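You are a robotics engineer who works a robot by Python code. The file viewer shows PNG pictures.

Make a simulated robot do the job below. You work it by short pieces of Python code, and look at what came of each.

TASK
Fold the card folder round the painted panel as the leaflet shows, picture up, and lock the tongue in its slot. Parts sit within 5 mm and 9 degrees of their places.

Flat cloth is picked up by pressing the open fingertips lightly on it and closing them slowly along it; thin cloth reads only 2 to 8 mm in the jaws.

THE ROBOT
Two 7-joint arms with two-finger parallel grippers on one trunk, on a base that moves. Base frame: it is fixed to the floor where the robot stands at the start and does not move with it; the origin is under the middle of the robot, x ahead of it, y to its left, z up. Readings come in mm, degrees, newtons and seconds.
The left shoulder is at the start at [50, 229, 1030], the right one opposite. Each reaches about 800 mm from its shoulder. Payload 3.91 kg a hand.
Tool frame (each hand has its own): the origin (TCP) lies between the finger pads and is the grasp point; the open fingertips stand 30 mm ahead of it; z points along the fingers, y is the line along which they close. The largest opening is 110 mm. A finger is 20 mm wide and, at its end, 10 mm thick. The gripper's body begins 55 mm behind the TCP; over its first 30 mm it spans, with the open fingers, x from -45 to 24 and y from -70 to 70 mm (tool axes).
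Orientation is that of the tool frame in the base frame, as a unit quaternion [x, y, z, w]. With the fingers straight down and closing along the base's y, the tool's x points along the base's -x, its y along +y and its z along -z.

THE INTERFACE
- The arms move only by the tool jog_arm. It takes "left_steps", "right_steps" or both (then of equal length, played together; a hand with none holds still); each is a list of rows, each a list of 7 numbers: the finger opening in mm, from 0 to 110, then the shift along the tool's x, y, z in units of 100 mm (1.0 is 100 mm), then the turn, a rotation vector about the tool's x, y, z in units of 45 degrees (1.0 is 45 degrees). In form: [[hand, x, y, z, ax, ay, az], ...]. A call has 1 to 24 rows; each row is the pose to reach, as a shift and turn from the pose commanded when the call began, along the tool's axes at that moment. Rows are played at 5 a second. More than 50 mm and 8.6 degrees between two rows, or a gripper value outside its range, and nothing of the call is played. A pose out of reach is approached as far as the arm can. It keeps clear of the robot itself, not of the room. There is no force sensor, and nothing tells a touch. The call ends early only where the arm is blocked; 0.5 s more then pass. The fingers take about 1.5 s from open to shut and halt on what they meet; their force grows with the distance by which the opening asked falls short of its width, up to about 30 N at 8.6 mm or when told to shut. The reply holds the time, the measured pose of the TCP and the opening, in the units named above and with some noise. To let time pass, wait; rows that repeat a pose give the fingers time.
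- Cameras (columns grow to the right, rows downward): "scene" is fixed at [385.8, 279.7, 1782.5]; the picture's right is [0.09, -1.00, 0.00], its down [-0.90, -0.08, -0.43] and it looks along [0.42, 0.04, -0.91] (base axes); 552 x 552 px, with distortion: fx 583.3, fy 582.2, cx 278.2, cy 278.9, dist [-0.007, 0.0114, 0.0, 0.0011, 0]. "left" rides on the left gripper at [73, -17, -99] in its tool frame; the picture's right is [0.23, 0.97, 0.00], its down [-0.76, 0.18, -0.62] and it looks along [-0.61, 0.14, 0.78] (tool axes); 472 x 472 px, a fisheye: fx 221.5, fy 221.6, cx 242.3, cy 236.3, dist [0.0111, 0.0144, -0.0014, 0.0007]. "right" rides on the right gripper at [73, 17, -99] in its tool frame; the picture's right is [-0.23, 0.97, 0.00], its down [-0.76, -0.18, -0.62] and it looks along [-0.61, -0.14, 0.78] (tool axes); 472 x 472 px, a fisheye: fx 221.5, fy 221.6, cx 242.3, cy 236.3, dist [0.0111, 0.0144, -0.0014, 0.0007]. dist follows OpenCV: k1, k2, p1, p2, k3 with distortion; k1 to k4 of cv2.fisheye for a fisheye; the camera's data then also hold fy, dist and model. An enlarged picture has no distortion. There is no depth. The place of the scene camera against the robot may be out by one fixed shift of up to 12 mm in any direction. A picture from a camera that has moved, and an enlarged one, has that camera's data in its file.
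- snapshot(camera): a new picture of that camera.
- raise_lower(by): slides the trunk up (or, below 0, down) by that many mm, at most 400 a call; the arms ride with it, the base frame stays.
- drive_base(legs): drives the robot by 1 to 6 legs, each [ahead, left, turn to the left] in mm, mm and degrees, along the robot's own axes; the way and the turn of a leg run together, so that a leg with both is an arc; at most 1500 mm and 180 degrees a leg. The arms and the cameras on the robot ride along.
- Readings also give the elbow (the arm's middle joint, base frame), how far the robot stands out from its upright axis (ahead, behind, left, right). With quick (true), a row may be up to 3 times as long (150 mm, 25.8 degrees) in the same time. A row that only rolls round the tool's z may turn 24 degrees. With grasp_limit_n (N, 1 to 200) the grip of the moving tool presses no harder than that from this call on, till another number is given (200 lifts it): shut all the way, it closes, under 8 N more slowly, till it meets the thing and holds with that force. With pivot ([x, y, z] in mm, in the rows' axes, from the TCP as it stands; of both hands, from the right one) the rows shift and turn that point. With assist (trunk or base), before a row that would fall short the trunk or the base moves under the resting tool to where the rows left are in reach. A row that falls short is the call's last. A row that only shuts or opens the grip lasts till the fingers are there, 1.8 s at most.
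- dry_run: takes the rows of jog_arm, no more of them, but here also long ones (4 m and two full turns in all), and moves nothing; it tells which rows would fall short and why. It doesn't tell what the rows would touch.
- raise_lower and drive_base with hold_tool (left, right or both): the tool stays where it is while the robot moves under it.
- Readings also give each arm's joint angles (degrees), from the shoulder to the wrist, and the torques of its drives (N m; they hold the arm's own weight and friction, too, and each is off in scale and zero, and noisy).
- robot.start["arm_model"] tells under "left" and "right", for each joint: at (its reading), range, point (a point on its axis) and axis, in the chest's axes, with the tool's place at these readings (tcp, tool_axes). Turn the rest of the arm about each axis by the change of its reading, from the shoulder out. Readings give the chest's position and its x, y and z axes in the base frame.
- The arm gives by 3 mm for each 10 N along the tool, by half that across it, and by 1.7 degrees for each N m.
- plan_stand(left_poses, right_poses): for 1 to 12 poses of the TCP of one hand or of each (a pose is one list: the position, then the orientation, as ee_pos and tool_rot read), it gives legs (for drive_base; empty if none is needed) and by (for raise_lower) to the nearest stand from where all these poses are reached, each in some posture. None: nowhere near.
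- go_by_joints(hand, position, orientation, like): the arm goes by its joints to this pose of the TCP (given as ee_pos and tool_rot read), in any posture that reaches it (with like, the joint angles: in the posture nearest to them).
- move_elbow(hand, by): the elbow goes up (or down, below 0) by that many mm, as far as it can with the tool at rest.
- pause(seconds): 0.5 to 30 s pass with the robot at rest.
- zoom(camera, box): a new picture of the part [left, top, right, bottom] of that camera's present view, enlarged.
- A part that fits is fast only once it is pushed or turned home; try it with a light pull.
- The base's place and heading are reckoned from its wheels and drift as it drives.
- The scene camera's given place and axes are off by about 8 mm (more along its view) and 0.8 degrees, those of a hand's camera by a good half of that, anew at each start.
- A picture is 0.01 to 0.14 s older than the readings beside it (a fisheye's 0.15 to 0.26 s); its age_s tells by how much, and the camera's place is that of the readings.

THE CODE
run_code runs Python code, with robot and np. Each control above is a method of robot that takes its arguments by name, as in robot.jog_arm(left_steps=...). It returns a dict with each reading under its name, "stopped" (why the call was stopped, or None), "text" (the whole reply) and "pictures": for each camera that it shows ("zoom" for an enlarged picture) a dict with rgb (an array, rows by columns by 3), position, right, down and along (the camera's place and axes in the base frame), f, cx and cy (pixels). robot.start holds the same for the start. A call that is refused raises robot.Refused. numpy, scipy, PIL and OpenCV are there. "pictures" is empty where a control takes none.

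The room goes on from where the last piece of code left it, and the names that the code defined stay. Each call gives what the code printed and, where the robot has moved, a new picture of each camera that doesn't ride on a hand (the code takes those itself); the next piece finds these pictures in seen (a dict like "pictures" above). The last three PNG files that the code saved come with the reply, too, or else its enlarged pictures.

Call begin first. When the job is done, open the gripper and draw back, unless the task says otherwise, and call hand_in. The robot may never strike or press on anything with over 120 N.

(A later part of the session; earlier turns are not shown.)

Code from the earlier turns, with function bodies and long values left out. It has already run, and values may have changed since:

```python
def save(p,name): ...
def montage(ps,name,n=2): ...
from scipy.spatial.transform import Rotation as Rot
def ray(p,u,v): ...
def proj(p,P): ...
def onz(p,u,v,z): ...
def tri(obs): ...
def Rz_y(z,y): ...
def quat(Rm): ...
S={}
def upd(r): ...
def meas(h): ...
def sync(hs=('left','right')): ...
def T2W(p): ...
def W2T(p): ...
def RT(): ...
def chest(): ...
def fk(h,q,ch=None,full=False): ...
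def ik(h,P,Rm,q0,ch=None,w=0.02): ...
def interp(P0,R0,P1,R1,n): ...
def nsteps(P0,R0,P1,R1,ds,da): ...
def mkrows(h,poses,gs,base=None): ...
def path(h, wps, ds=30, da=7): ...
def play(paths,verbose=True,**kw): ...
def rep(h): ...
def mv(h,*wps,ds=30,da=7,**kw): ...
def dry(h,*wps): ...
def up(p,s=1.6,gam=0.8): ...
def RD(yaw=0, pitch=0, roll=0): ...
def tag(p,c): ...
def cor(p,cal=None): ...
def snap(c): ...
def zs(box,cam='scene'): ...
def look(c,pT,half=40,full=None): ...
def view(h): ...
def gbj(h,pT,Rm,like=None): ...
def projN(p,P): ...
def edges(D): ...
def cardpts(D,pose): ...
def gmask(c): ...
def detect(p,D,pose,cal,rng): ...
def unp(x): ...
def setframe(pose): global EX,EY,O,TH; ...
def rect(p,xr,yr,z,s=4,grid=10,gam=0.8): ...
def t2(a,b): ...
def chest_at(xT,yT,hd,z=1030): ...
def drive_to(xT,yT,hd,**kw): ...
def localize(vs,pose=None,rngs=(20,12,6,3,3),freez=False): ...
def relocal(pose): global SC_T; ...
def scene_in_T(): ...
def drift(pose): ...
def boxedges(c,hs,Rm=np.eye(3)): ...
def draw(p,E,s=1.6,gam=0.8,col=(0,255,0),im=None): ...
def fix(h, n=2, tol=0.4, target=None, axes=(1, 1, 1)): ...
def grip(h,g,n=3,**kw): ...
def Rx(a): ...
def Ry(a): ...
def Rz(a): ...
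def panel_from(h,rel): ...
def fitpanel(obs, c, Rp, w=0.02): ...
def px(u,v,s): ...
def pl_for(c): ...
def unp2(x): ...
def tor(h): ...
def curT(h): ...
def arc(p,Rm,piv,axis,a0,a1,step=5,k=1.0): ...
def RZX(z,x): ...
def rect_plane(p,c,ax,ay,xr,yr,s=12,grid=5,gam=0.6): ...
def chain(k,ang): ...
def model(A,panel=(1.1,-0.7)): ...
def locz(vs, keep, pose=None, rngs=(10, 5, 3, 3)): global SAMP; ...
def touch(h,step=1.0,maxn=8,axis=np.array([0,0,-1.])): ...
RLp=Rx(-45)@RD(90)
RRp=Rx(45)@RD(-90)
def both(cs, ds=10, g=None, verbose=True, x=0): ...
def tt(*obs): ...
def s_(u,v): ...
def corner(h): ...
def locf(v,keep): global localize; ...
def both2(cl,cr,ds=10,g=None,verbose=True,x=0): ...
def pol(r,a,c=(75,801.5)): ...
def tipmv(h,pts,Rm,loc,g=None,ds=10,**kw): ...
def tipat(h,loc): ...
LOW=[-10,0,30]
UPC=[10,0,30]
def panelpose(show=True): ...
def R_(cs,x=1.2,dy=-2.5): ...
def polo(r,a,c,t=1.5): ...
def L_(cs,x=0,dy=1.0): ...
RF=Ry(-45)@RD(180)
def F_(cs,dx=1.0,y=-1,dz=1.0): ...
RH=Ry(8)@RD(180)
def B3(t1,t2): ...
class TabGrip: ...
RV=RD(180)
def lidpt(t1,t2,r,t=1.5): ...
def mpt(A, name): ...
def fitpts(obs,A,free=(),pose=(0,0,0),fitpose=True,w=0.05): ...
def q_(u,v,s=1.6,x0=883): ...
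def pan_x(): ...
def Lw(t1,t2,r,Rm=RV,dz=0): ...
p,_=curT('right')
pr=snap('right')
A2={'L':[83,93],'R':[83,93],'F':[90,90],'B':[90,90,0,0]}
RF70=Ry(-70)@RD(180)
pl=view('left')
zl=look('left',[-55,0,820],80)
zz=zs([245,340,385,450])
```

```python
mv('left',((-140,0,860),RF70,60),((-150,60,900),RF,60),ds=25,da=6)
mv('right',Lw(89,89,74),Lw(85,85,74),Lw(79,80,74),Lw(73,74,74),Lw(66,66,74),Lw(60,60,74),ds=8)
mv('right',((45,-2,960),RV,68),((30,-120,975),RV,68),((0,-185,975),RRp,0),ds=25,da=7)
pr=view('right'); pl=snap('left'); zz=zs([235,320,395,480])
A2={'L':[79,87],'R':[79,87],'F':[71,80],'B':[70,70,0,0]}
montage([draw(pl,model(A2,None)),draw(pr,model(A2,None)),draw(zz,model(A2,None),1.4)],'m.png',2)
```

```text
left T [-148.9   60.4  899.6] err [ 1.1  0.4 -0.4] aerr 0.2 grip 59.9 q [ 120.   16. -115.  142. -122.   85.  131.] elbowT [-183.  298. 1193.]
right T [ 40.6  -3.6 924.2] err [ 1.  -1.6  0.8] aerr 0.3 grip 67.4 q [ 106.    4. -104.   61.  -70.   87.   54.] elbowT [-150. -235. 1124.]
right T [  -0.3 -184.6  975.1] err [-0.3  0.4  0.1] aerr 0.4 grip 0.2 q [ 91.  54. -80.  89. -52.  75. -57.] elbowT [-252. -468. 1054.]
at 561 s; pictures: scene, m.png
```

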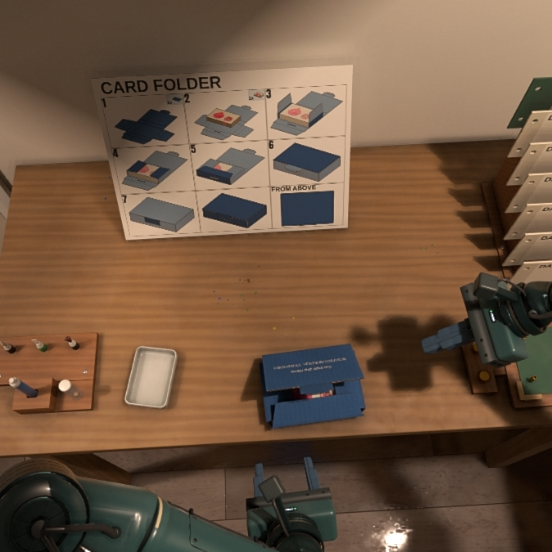

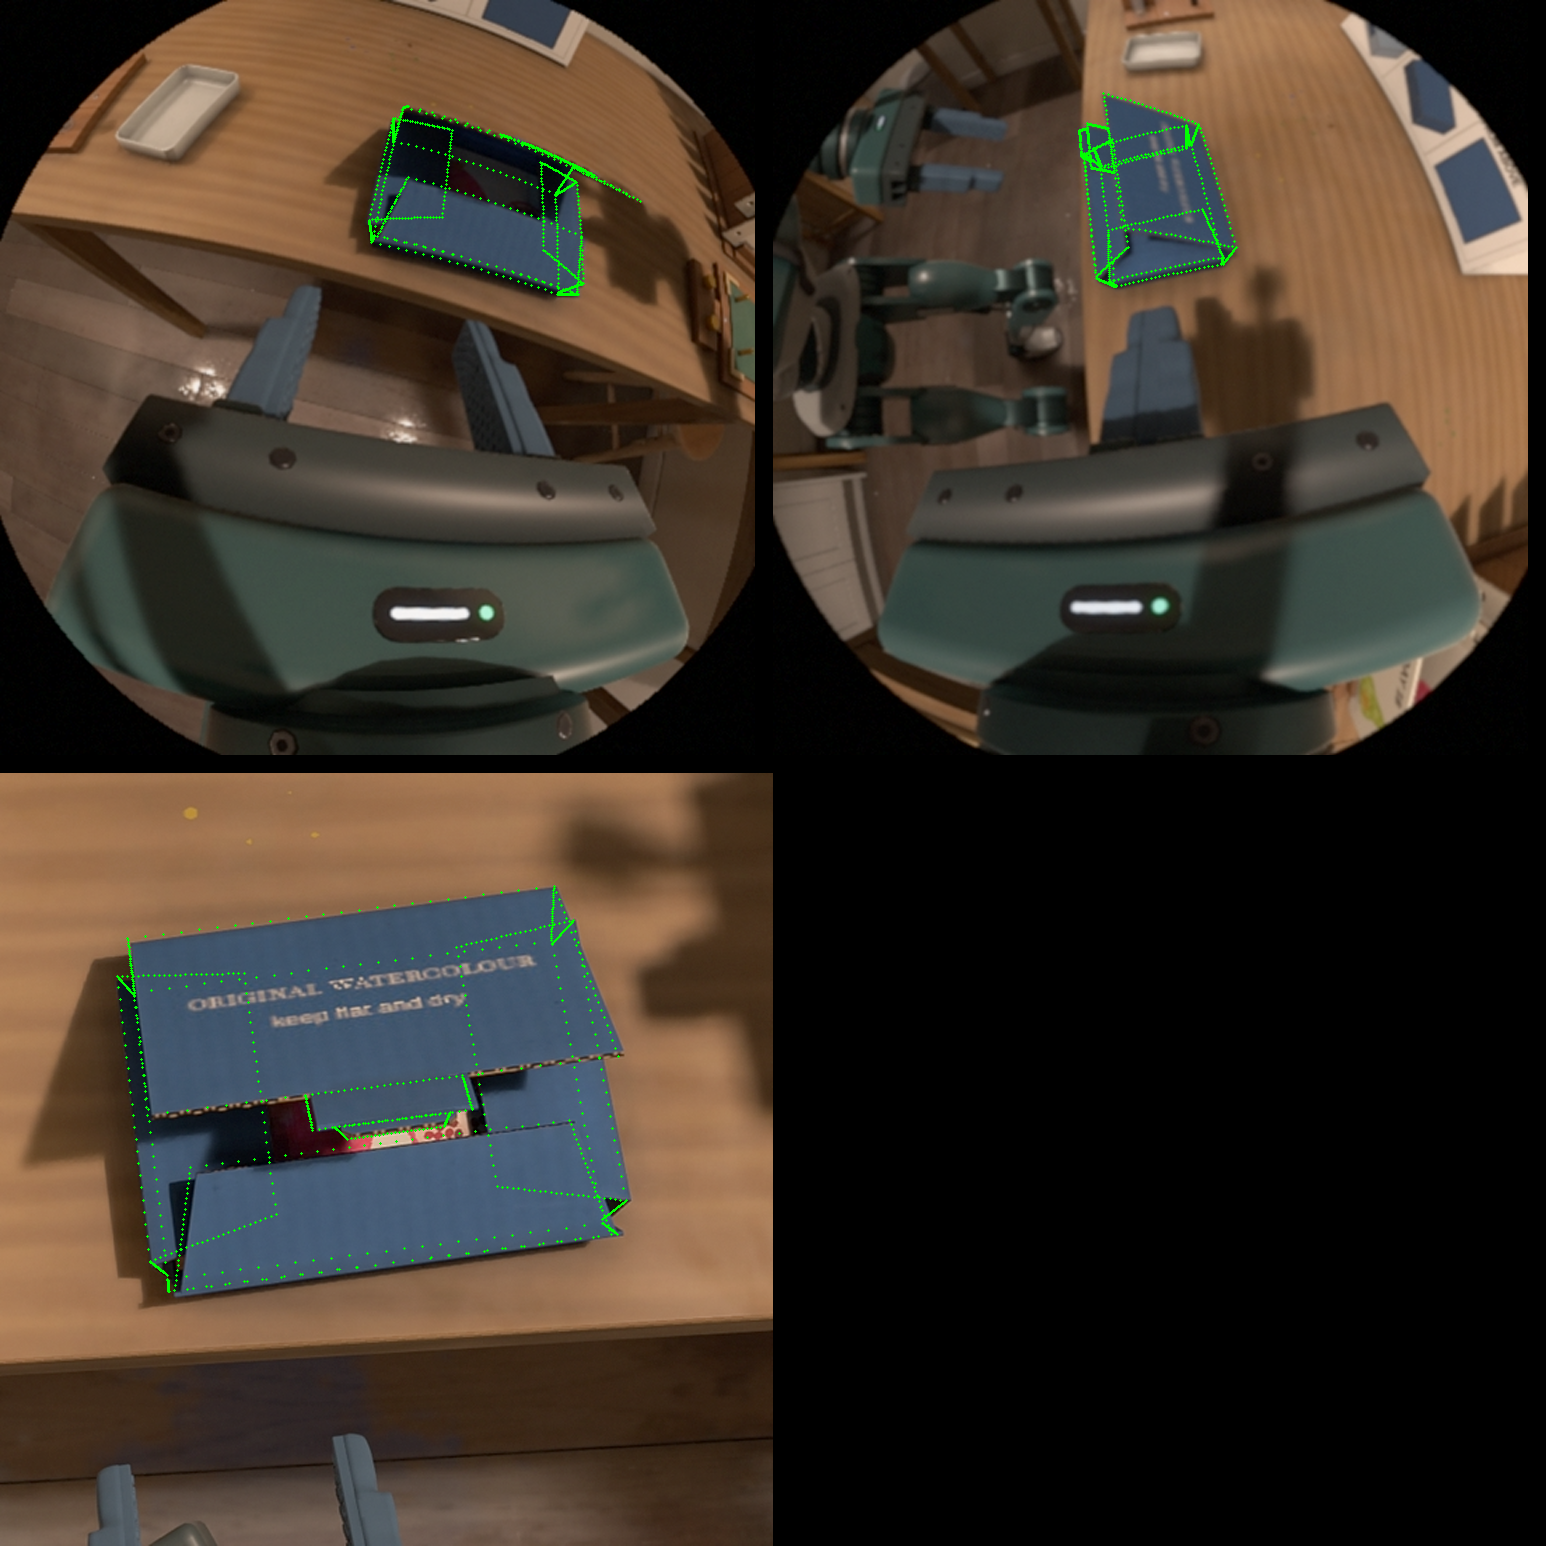

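```python
setframe((0,-0.8,0)); A=A2
def RLs(b): return Ry(90-b)@Rx(-90)@RD(90)
def lidpin(t1,t2,r,y): p=lidpt(t1,t2,r,0.75); p[1]=y; return p
print(lidpin(70,70,101.5,35))
dry('left',((-120,150,960),RF),((-40,200,980),RLp),(lidpin(70,70,101.5,160)+[0,0,40],RLs(140)),(lidpin(70,70,101.5,140),RLs(140)),(lidpin(70,70,101.5,35),RLs(140)),(lidpin(70,70,75,35),RLs(140)))
dry('left',((-120,150,960),RF),((-40,200,980),RLp),(lidpin(70,70,101.5,160)+[0,0,40],RLs(120)),(lidpin(60,60,101.5,140),RLs(120)),(lidpin(60,60,101.5,35),RLs(120)))
RF73=Ry(-73)@RD(180)
dry('right',((-100,-170,975),RF),((-110,-20,950),RF73),((-60,0,925),RF73),((-65,0,905),RF73),((-50,0,890),RF73))
```

```text
[-15.9  35.  896.7]
left hand would fall short: row 1, 2 (row 1: joint 4 at its end (1 is at the shoulder); short by 86.0 mm and 0.0 degrees; another posture of the arm reaches the last pose; with assist the robot looks for a place from which the rows are in reach)
left hand would fall short: row 1, 2 (row 1: joint 4 at its end (1 is at the shoulder); short by 86.0 mm and 0.0 degrees; another posture of the arm reaches the last pose; with assist the robot looks for a place from which the rows are in reach)
right hand would fall short: row 2, 3, 4, 5 (row 2: joint 4 at its end (1 is at the shoulder); short by 131.0 mm and 26.0 degrees; the last pose is in reach with the trunk moved by -100.0 mm; with assist the robot looks for a place from which the rows are in reach)
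at 561 s; pictures: scene
```

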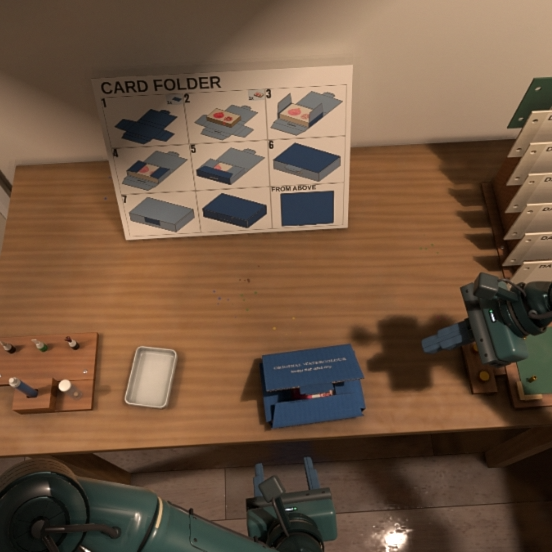

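```python
RLm=Rot.from_matrix(RF)*Rot.from_rotvec((Rot.from_matrix(RF).inv()*Rot.from_matrix(RLp)).as_rotvec()*0.5); RLm=RLm.as_matrix()
dry('left',((-100,110,940),RLm),((-50,160,960),RLp),(lidpin(70,70,101.5,160)+[0,0,40],RLs(140)),(lidpin(70,70,101.5,140),RLs(140)),(lidpin(70,70,101.5,35),RLs(140)),(lidpin(70,70,75,35),RLs(140)))
for j in robot.start['arm_model']['left']['joints'] if 'joints' in robot.start['arm_model']['left'] else [robot.start['arm_model']['left']]: print(j)
```

```text
left hand would fall short: row 1 (row 1: joint 4 at its end (1 is at the shoulder); short by 67.0 mm and 38.0 degrees; another posture of the arm reaches the last pose; with assist the robot looks for a place from which the rows are in reach)
{'at': [-9.99, 127.99, 31.33, 105.92, 130.86, -94.44, 31.79], 'range': [[-66.0, 170.0], [-23.0, 147.0], [-147.0, 147.0], [2.0, 144.0], [-164.0, 164.0], [-115.0, 115.0], [-172.0, 172.0]], 'point': [[50.0, 164.6, 0.0], [50.0, 229.0, 0.0], [59.9, 302.3, 56.4], [101.4, 466.9, 193.0], [189.8, 430.0, 213.7], [362.8, 323.1, 229.8], [362.9, 323.1, 174.8]], 'axis': [[0.0, -1.0, 0.0], [0.9848, 0.0, -0.1736], [-0.1068, -0.7882, -0.6061], [0.3952, 0.5257, -0.7533], [-0.848, 0.524, -0.0792], [-0.5256, -0.8507, -0.0011], [-0.0021, 0.0, 1.0]], 'slides': [False, False, False, False, False, False, False], 'tcp': [363.2, 323.1, 39.8], 'tool_axes': [[-1.0, -0.0015, -0.0021], [-0.0015, 1.0, 0.0], [0.0021, 0.0, -1.0]]}
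at 561 s; pictures: scene
```

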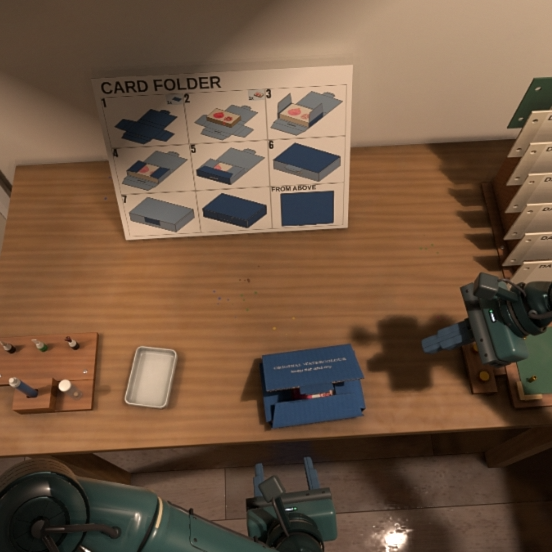

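```python
RF20=Ry(-20)@RD(180)
wps=[((-115,60,940),RF20),((-70,90,990),RF20),((-40,170,980),RLp),(lidpin(70,70,101.5,160)+[0,0,40],RLs(140)),(lidpin(70,70,101.5,140),RLs(140))]
dry('left',*wps,(lidpin(70,70,101.5,35),RLs(140)),(lidpin(70,70,75,35),RLs(140)))
```

```text
every row is in reach
at 561 s; pictures: scene
```

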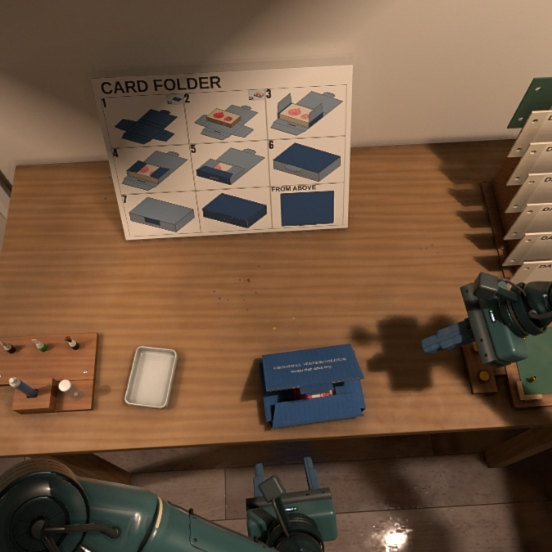

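```python
ok=mv('left',*[(w[0],w[1],30) for w in wps[:4]],ds=25,da=6)
if ok: mv('left',(lidpin(70,70,101.5,140)+[0,0,20],RLs(140),30),ds=15)
pl=view('left'); pr=snap('right')
montage([draw(pl,model(A,None)),draw(pr,model(A,None)),look('right',[-16,150,880],70)],'m.png',2)
dry('right',((-100,-170,975),RF),((-110,-20,950),RF73),((-60,0,925),RF73),((-65,0,905),RF73),((-50,0,890),RF73))
```

```text
left T [-14.2 159.8 937.3] err [ 1.6 -0.2  0.6] aerr 0.1 grip 29.9 q [  59.   57.  -66.   89.  -15.   61. -143.] elbowT [-283.  476.  957.]
left T [-14.9 139.1 916.8] err [ 1.  -0.9  0.1] aerr 0.2 grip 29.9 q [  57.   54.  -66.   89.  -16.   59. -145.] elbowT [-278.  472.  947.]
right hand would fall short: row 2 (row 2: joint 4 at its end (1 is at the shoulder); short by 131.0 mm and 26.0 degrees; another posture of the arm reaches the last pose; with assist the robot looks for a place from which the rows are in reach)
at 570 s; pictures: scene, m.png
```

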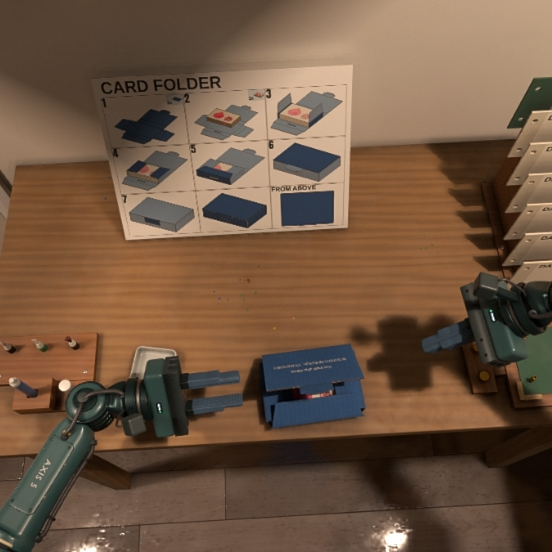

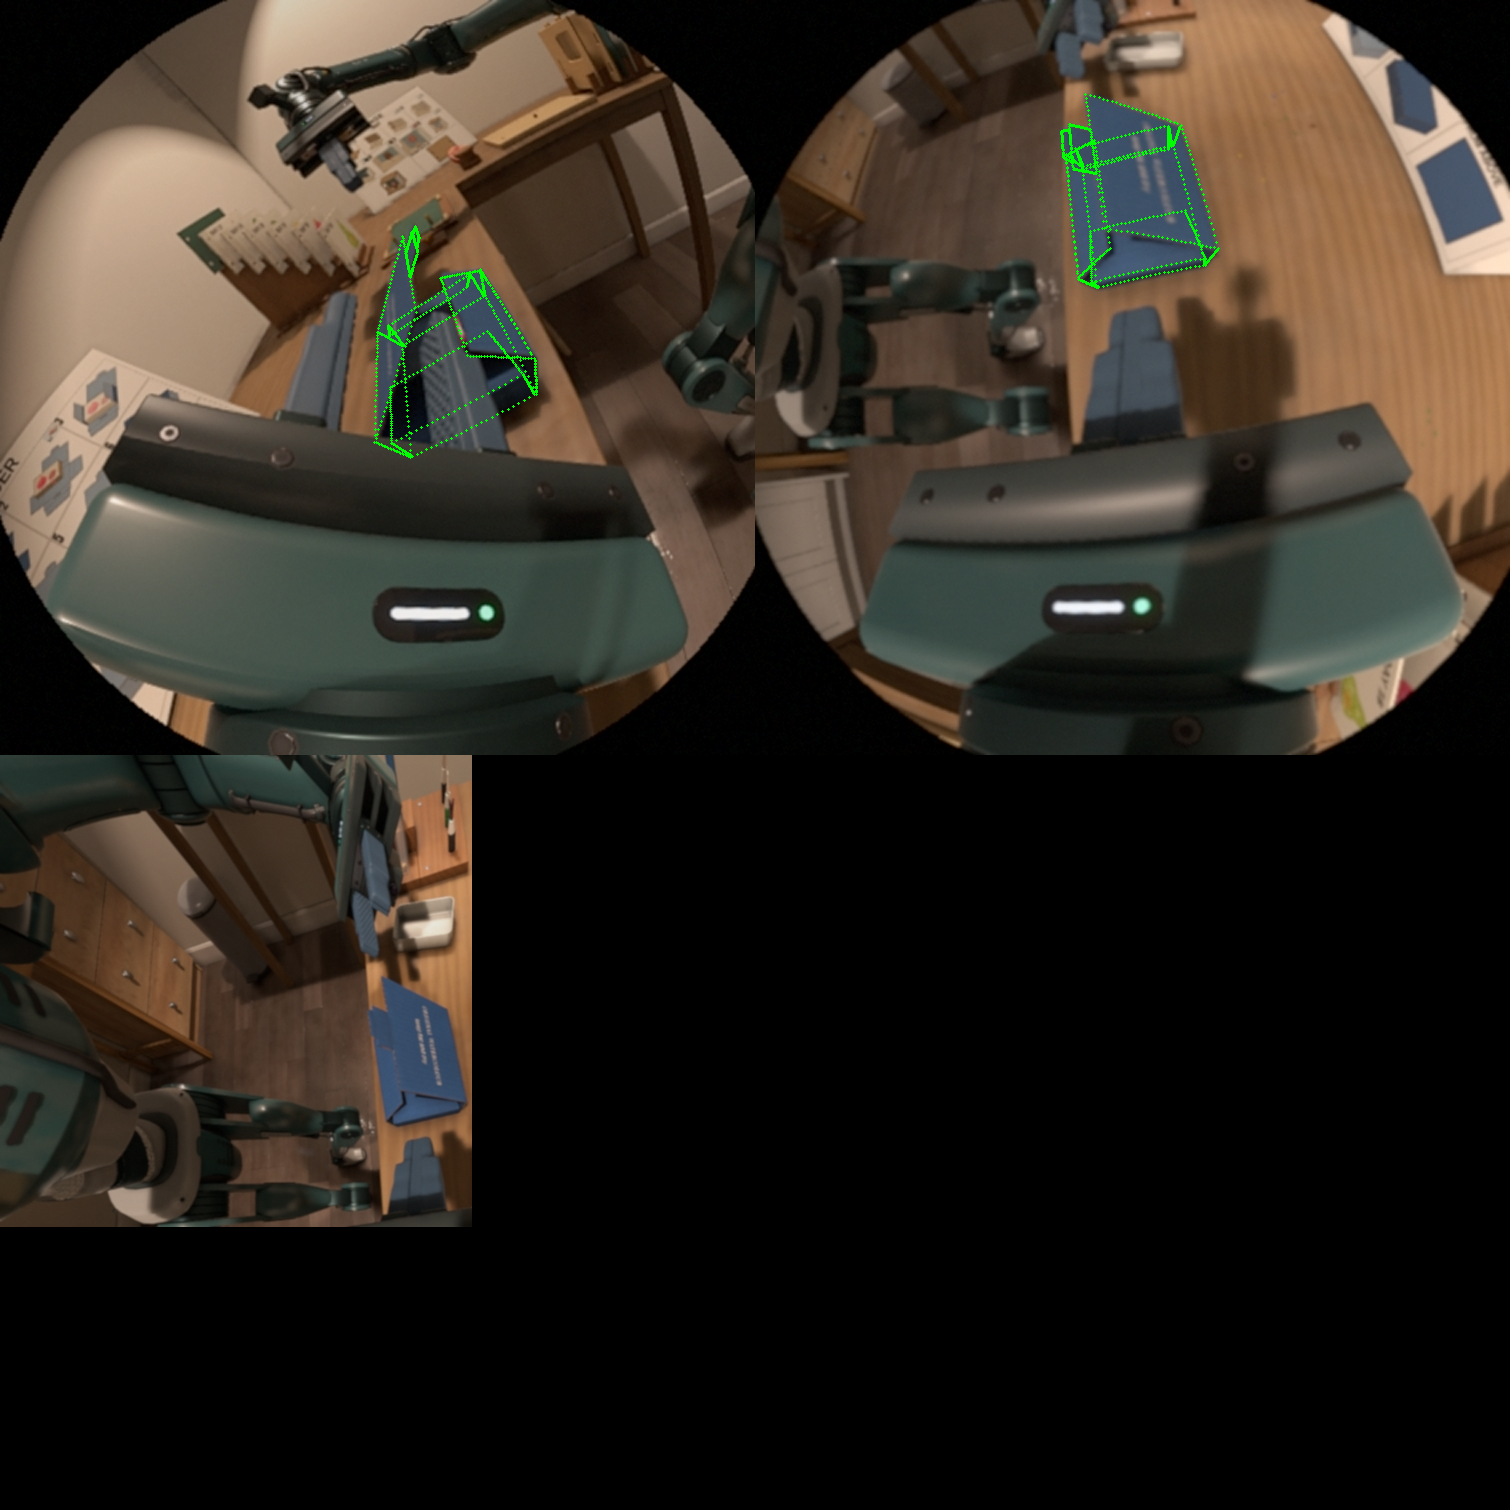

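```python
mv('left',(lidpin(70,70,130,118),RLs(140),30),ds=12)
mv('left',(lidpin(70,70,128,85),RLs(140),30),(lidpin(70,70,101.5,70),RLs(140),30),ds=12)
pl=view('left'); pr=snap('right')
zl=look('left',[-20,30,900],70); zr=look('right',[-20,30,890],50)
montage([draw(pl,model(A,None)),draw(zl,model(A,None)),up(zr,1.6),draw(zs([215,320,375,480]),model(A,None),1.4)],'m.png',2)
```

```text
left T [-35.1 118.1 914.4] err [ 2.6  0.1 -0.6] aerr 0.2 grip 29.9 q [  55.   55.  -66.   96.  -17.   53. -145.] elbowT [-283.  473.  941.]
left T [-15.4  69.5 898.2] err [ 0.4 -0.5  1.5] aerr 0.2 grip 29.9 q [  56.   46.  -69.   90.  -19.   50. -145.] elbowT [-253.  439.  926.]
at 573 s; pictures: scene, m.png
```

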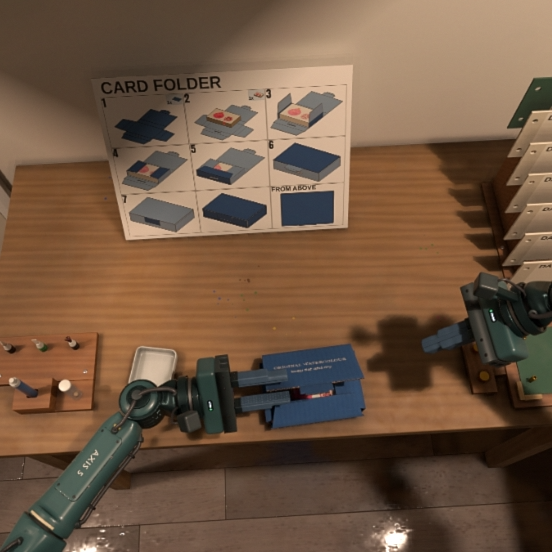

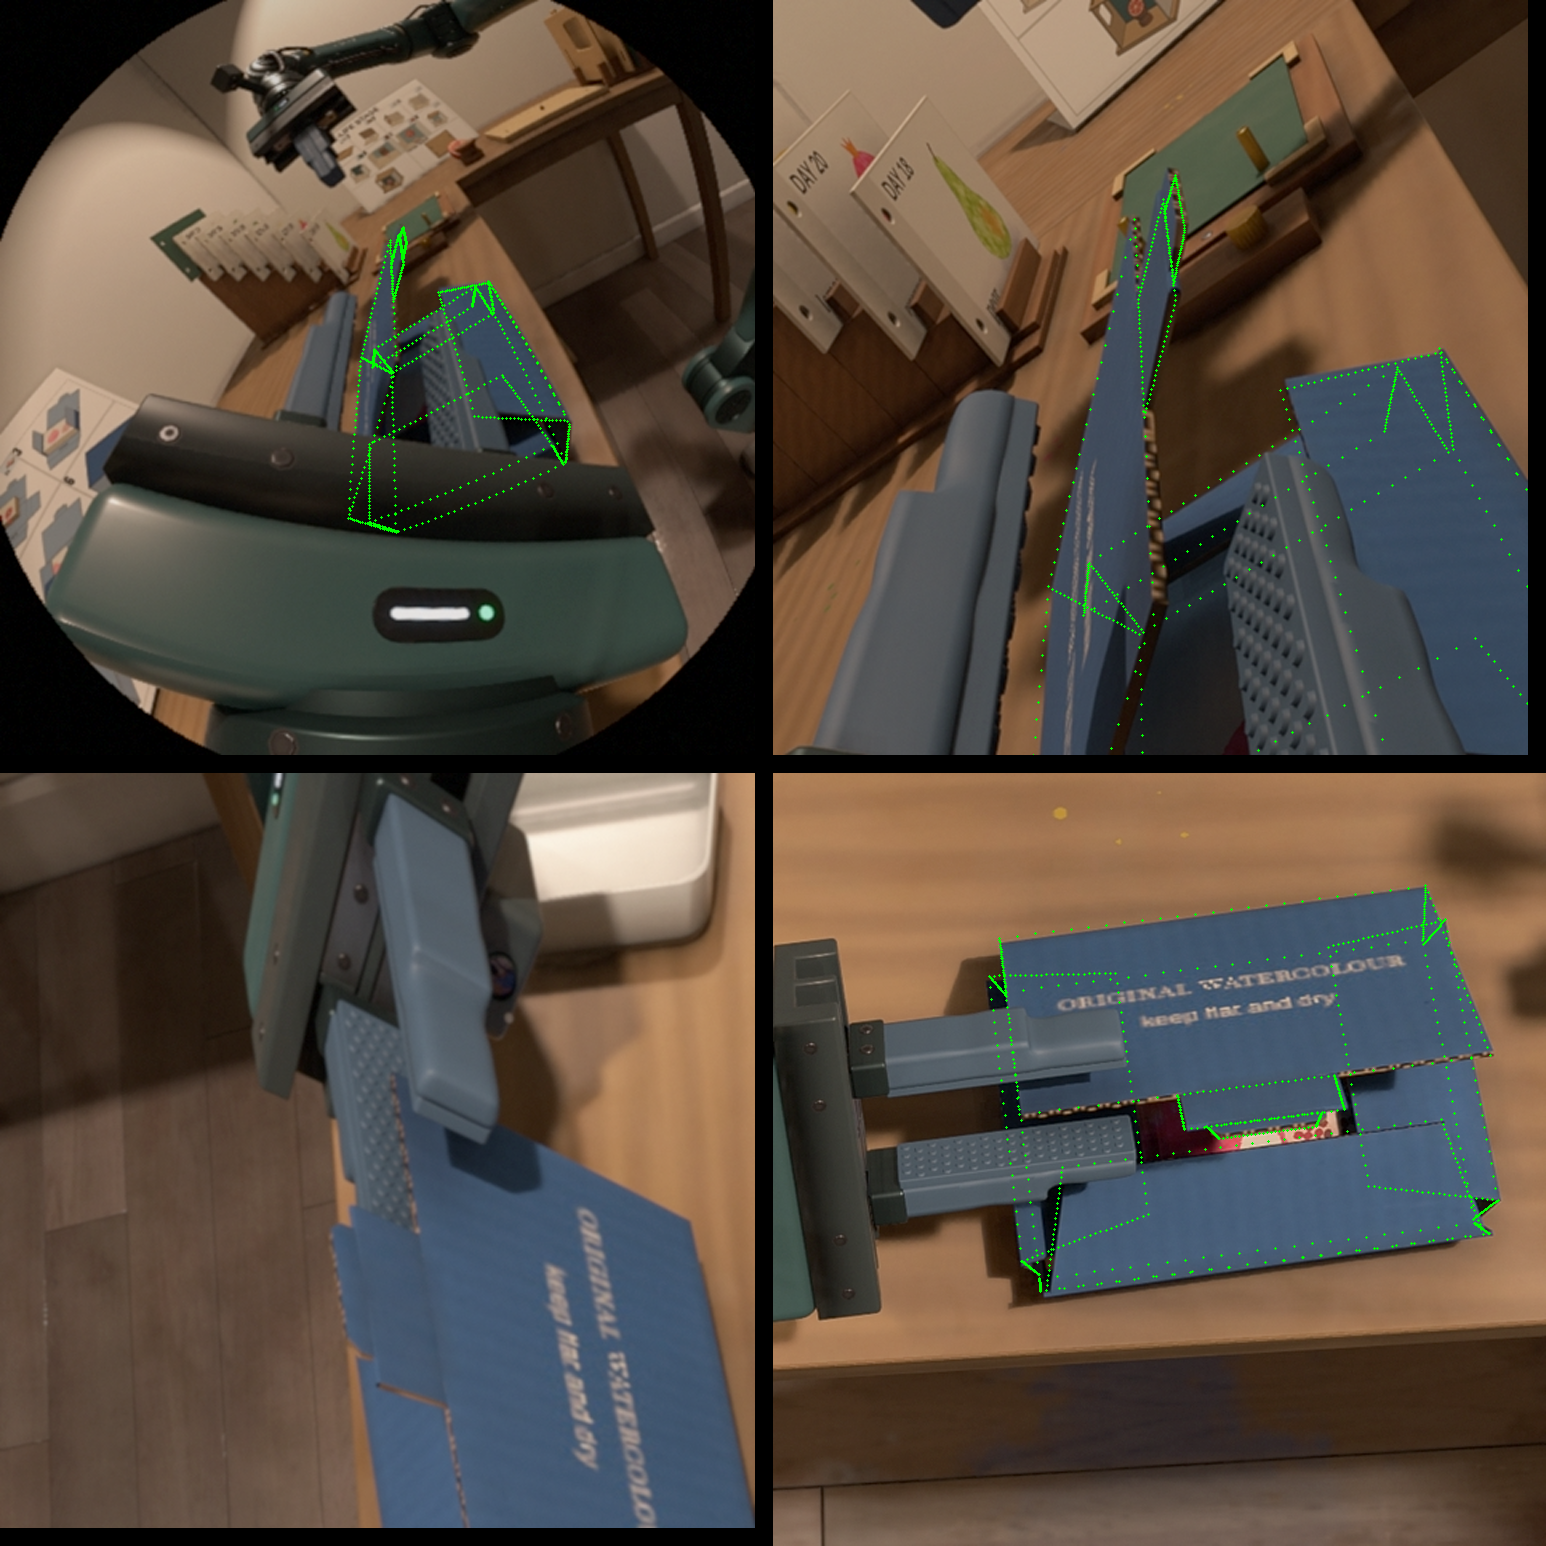

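```python
mv('left',(lidpin(70,70,101.5,36),RLs(140),30),ds=10)
grip('left',10,n=3)
grip('left',0,n=4,grasp_limit_n=25)
pl=view('left'); pr=snap('right')
zl=look('left',[-25,0,905],45); zr=look('right',[-25,0,905],40); zz=zs([265,350,345,430])
montage([draw(zl,model(A,None)),up(zr,1.6),draw(zz,model(A,None),1.4),draw(pl,model(A,None))],'m.png',2)
RF60=Ry(-60)@RD(180)
dry('right',((-40,-130,1000),RF20),((-50,-20,990),RF),((-55,0,950),RF60),((-58,0,930),RF73),((-65,0,905),RF73),((-50,0,890),RF73))
```

```text
left T [-13.7  35.4 896.2] err [ 2.2 -0.6 -0.5] aerr 0.2 grip 29.9 q [  57.   42.  -70.   90.  -21.   45. -144.] elbowT [-241.  424.  918.]
left T [-13.6  35.8 896.2] err [ 2.3 -0.2 -0.5] aerr 0.2 grip 9.9 q [  57.   42.  -70.   90.  -21.   45. -144.] elbowT [-241.  424.  918.]
left T [-13.6  35.8 896.1] err [ 2.3 -0.2 -0.6] aerr 0.2 grip 1.3 q [  57.   42.  -70.   90.  -21.   45. -144.] elbowT [-241.  424.  918.]
every row is in reach
at 577 s; pictures: scene, m.png
```

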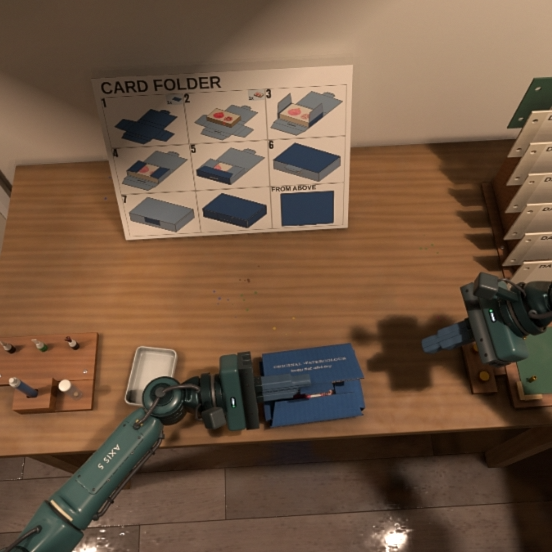

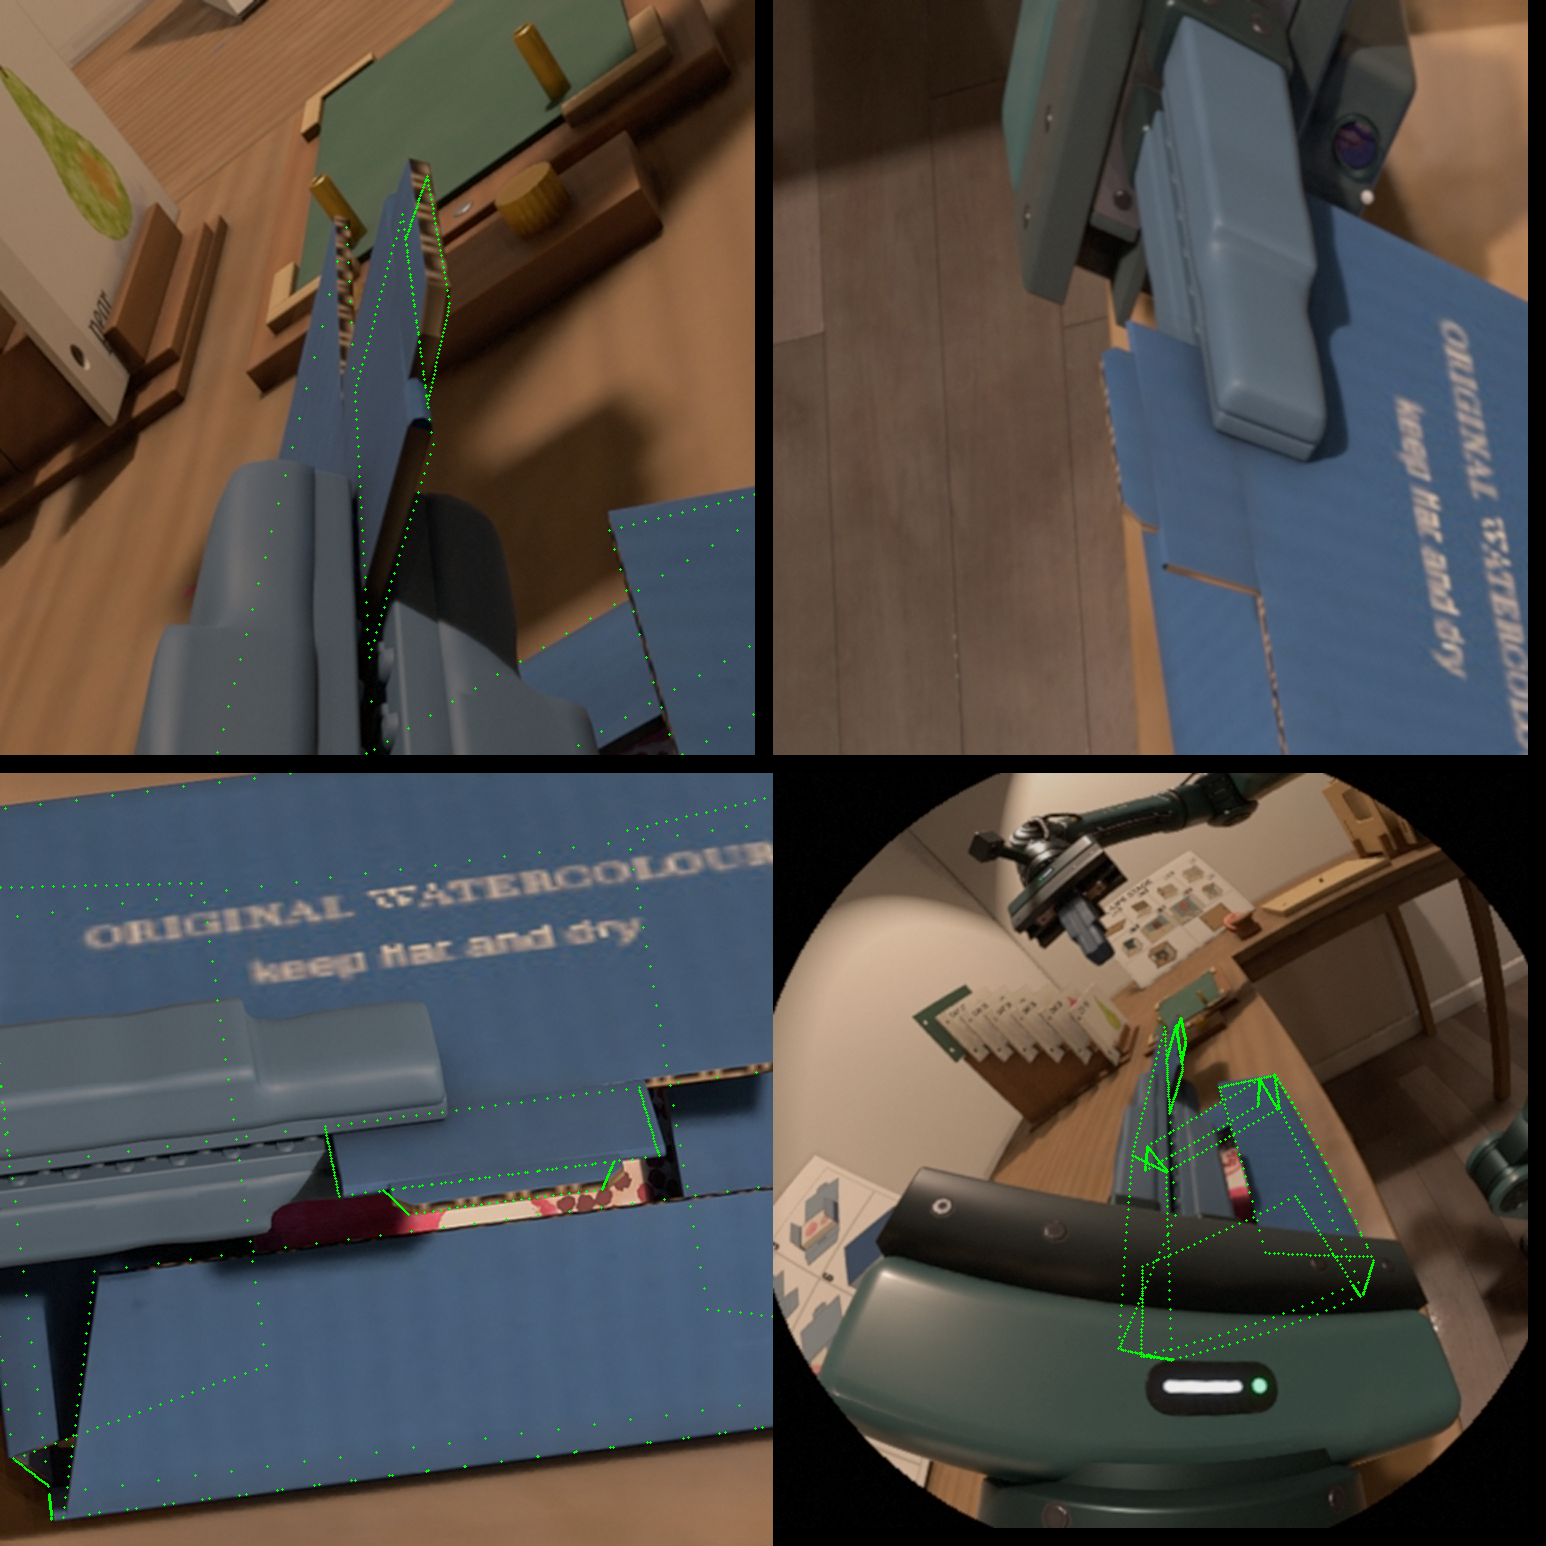

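```python
grip('left',10,n=3)
mv('left',(lidpin(70,70,105,36),RLs(140),10),ds=10)
grip('left',0,n=4,grasp_limit_n=25)
mv('right',((-40,-130,1000),RF20,0),((-50,-20,995),RF,0),((-58,-1,965),RF60,0),((-62,-1,955),RF73,0),ds=25,da=6)
pl=view('left'); pr=snap('right')
zl=look('left',[-28,0,915],55); zr=look('right',[-25,0,905],60); zz=zs([265,350,345,430])
montage([draw(zl,model(A,None)),draw(zr,model(A,None)),draw(zz,model(A,None),1.4),draw(pr,model(A,None))],'m.png',2)
```

```text
left T [-13.6  35.8 896.1] err [ 2.3 -0.2 -0.6] aerr 0.2 grip 10.7 q [  57.   42.  -70.   90.  -21.   45. -144.] elbowT [-241.  424.  918.]
left T [-16.2  35.2 897.8] err [ 2.4 -0.8 -1.2] aerr 0.2 grip 10.7 q [  57.   43.  -70.   91.  -21.   45. -143.] elbowT [-242.  424.  919.]
left T [-16.1  35.3 897.7] err [ 2.5 -0.7 -1.3] aerr 0.3 grip 1.6 q [  57.   43.  -70.   91.  -21.   45. -143.] elbowT [-242.  424.  919.]
right T [-60.9  -0.7 955.9] err [1.1 0.3 0.9] aerr 0.2 grip 0.2 q [ 117.    5. -117.  127. -144.   97.  130.] elbowT [-167. -240. 1180.]
at 587 s; pictures: scene, m.png
```

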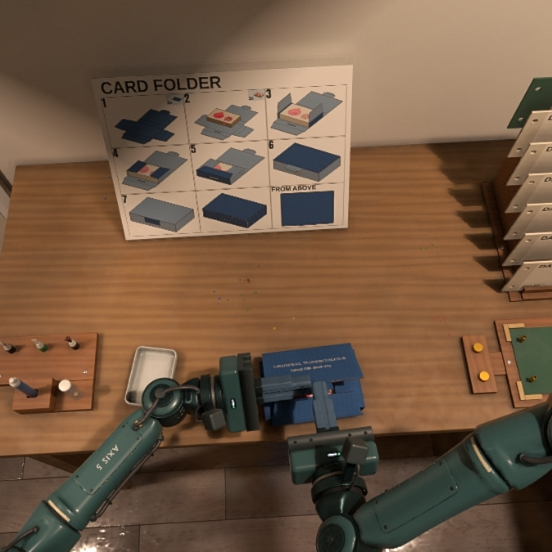

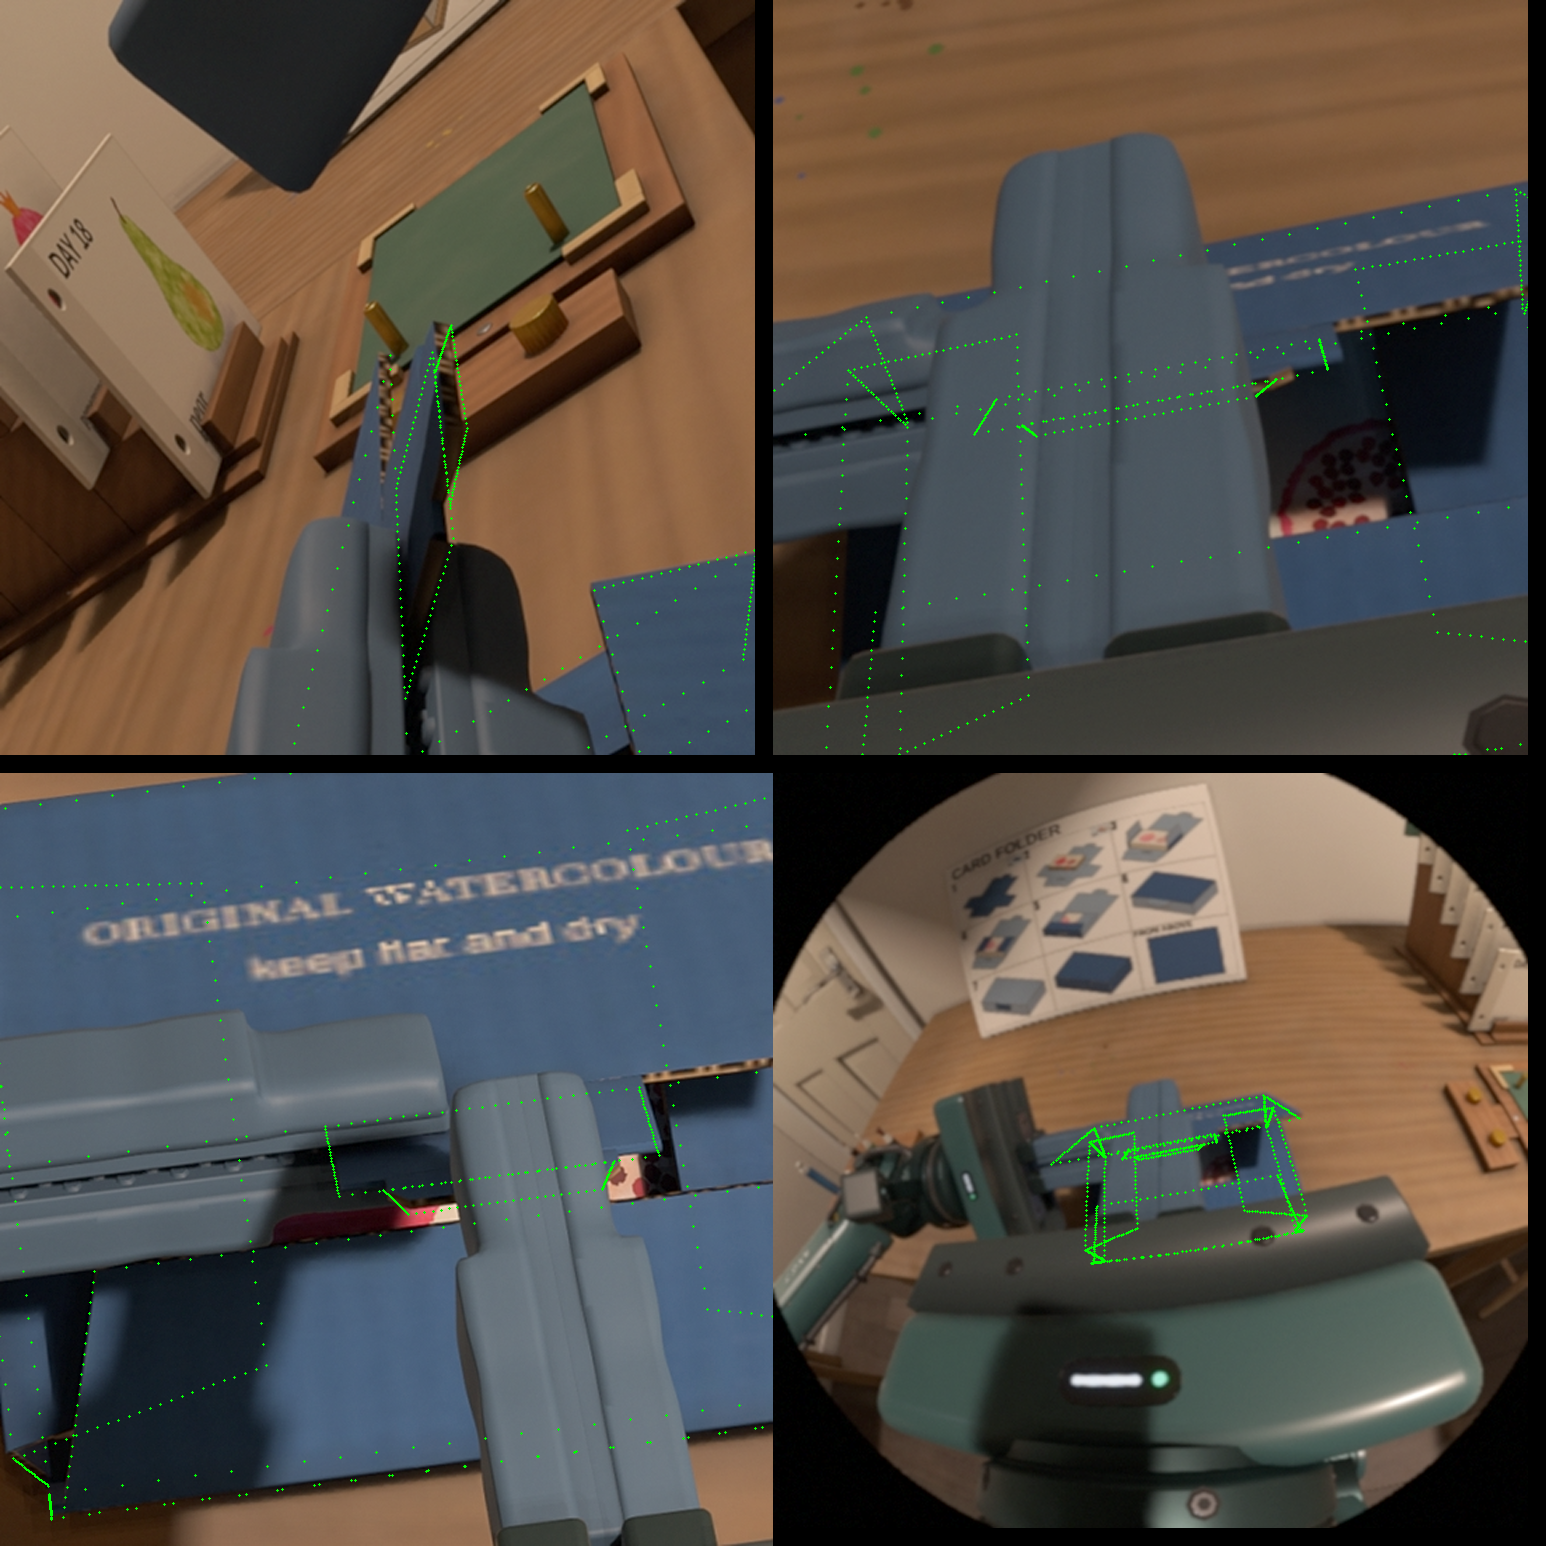

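```python
def fing(h,g=None,L=27):
    P,Rm=meas(h); g=S[h+'_gripper_width'] if g is None else g; E=[]
    for s in (1,-1):
        V=lambda i,j,k: W2T(P+Rm@np.array([10*i,s*(g/2+11*j),30-L*k]))
        for j in (0,1):
            E+=[(V(-1,j,0),V(1,j,0)),(V(-1,j,0),V(-1,j,1)),(V(1,j,0),V(1,j,1))]
        for i in (-1,1): E+=[(V(i,0,0),V(i,1,0))]
    return E
e_=np.array([np.cos(np.radians(140)),0,np.sin(np.radians(140))]); n_=np.array([np.cos(np.radians(230)),0,np.sin(np.radians(230))])
C3=B3(70,70)-0.7*n_; C4=C3+18.3*e_
def L4(a,b,y=-3): return C4+a*e_+b*n_+[0,y,0]
def loc4(p,C=None): d=np.array(p)-(C4 if C is None else C); return np.array([d@e_,d@n_,d[1]]).round(1)
print(loc4(tipat('right',LOW)))
tipmv('right',[L4(10,-12),L4(4.5,-7)],RF73,LOW,ds=6)
print(loc4(tipat('right',LOW)))
def shot(name='m.png',half=40,c=None,extra=True):
    upd(robot.pause(seconds=0.5)); c=C4 if c is None else c
    zl=look('left',c,half); zz=zs([265,350,345,430])
    im=draw(zl,model({'B':A['B']},None),1.6,0.55); im=draw(zl,fing('right'),1.6,col=(255,255,0),im=im)
    montage([up(zl,1.6,0.55),im]+([up(zz,1.4)] if extra else []),name,2); return zl,zz
s0=shot()
```

```text
[ 20.5 -18.9  -0.7]
right T [-55.9  -3.4 937.7] err [ 0.5 -0.4  1.2] aerr 0.1 grip 0.2 q [ 115.    5. -120.  126. -147.   97.  131.] elbowT [-164. -240. 1167.]
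[ 4.9 -8.2 -3.4]
at 588 s; pictures: scene, m.png
```

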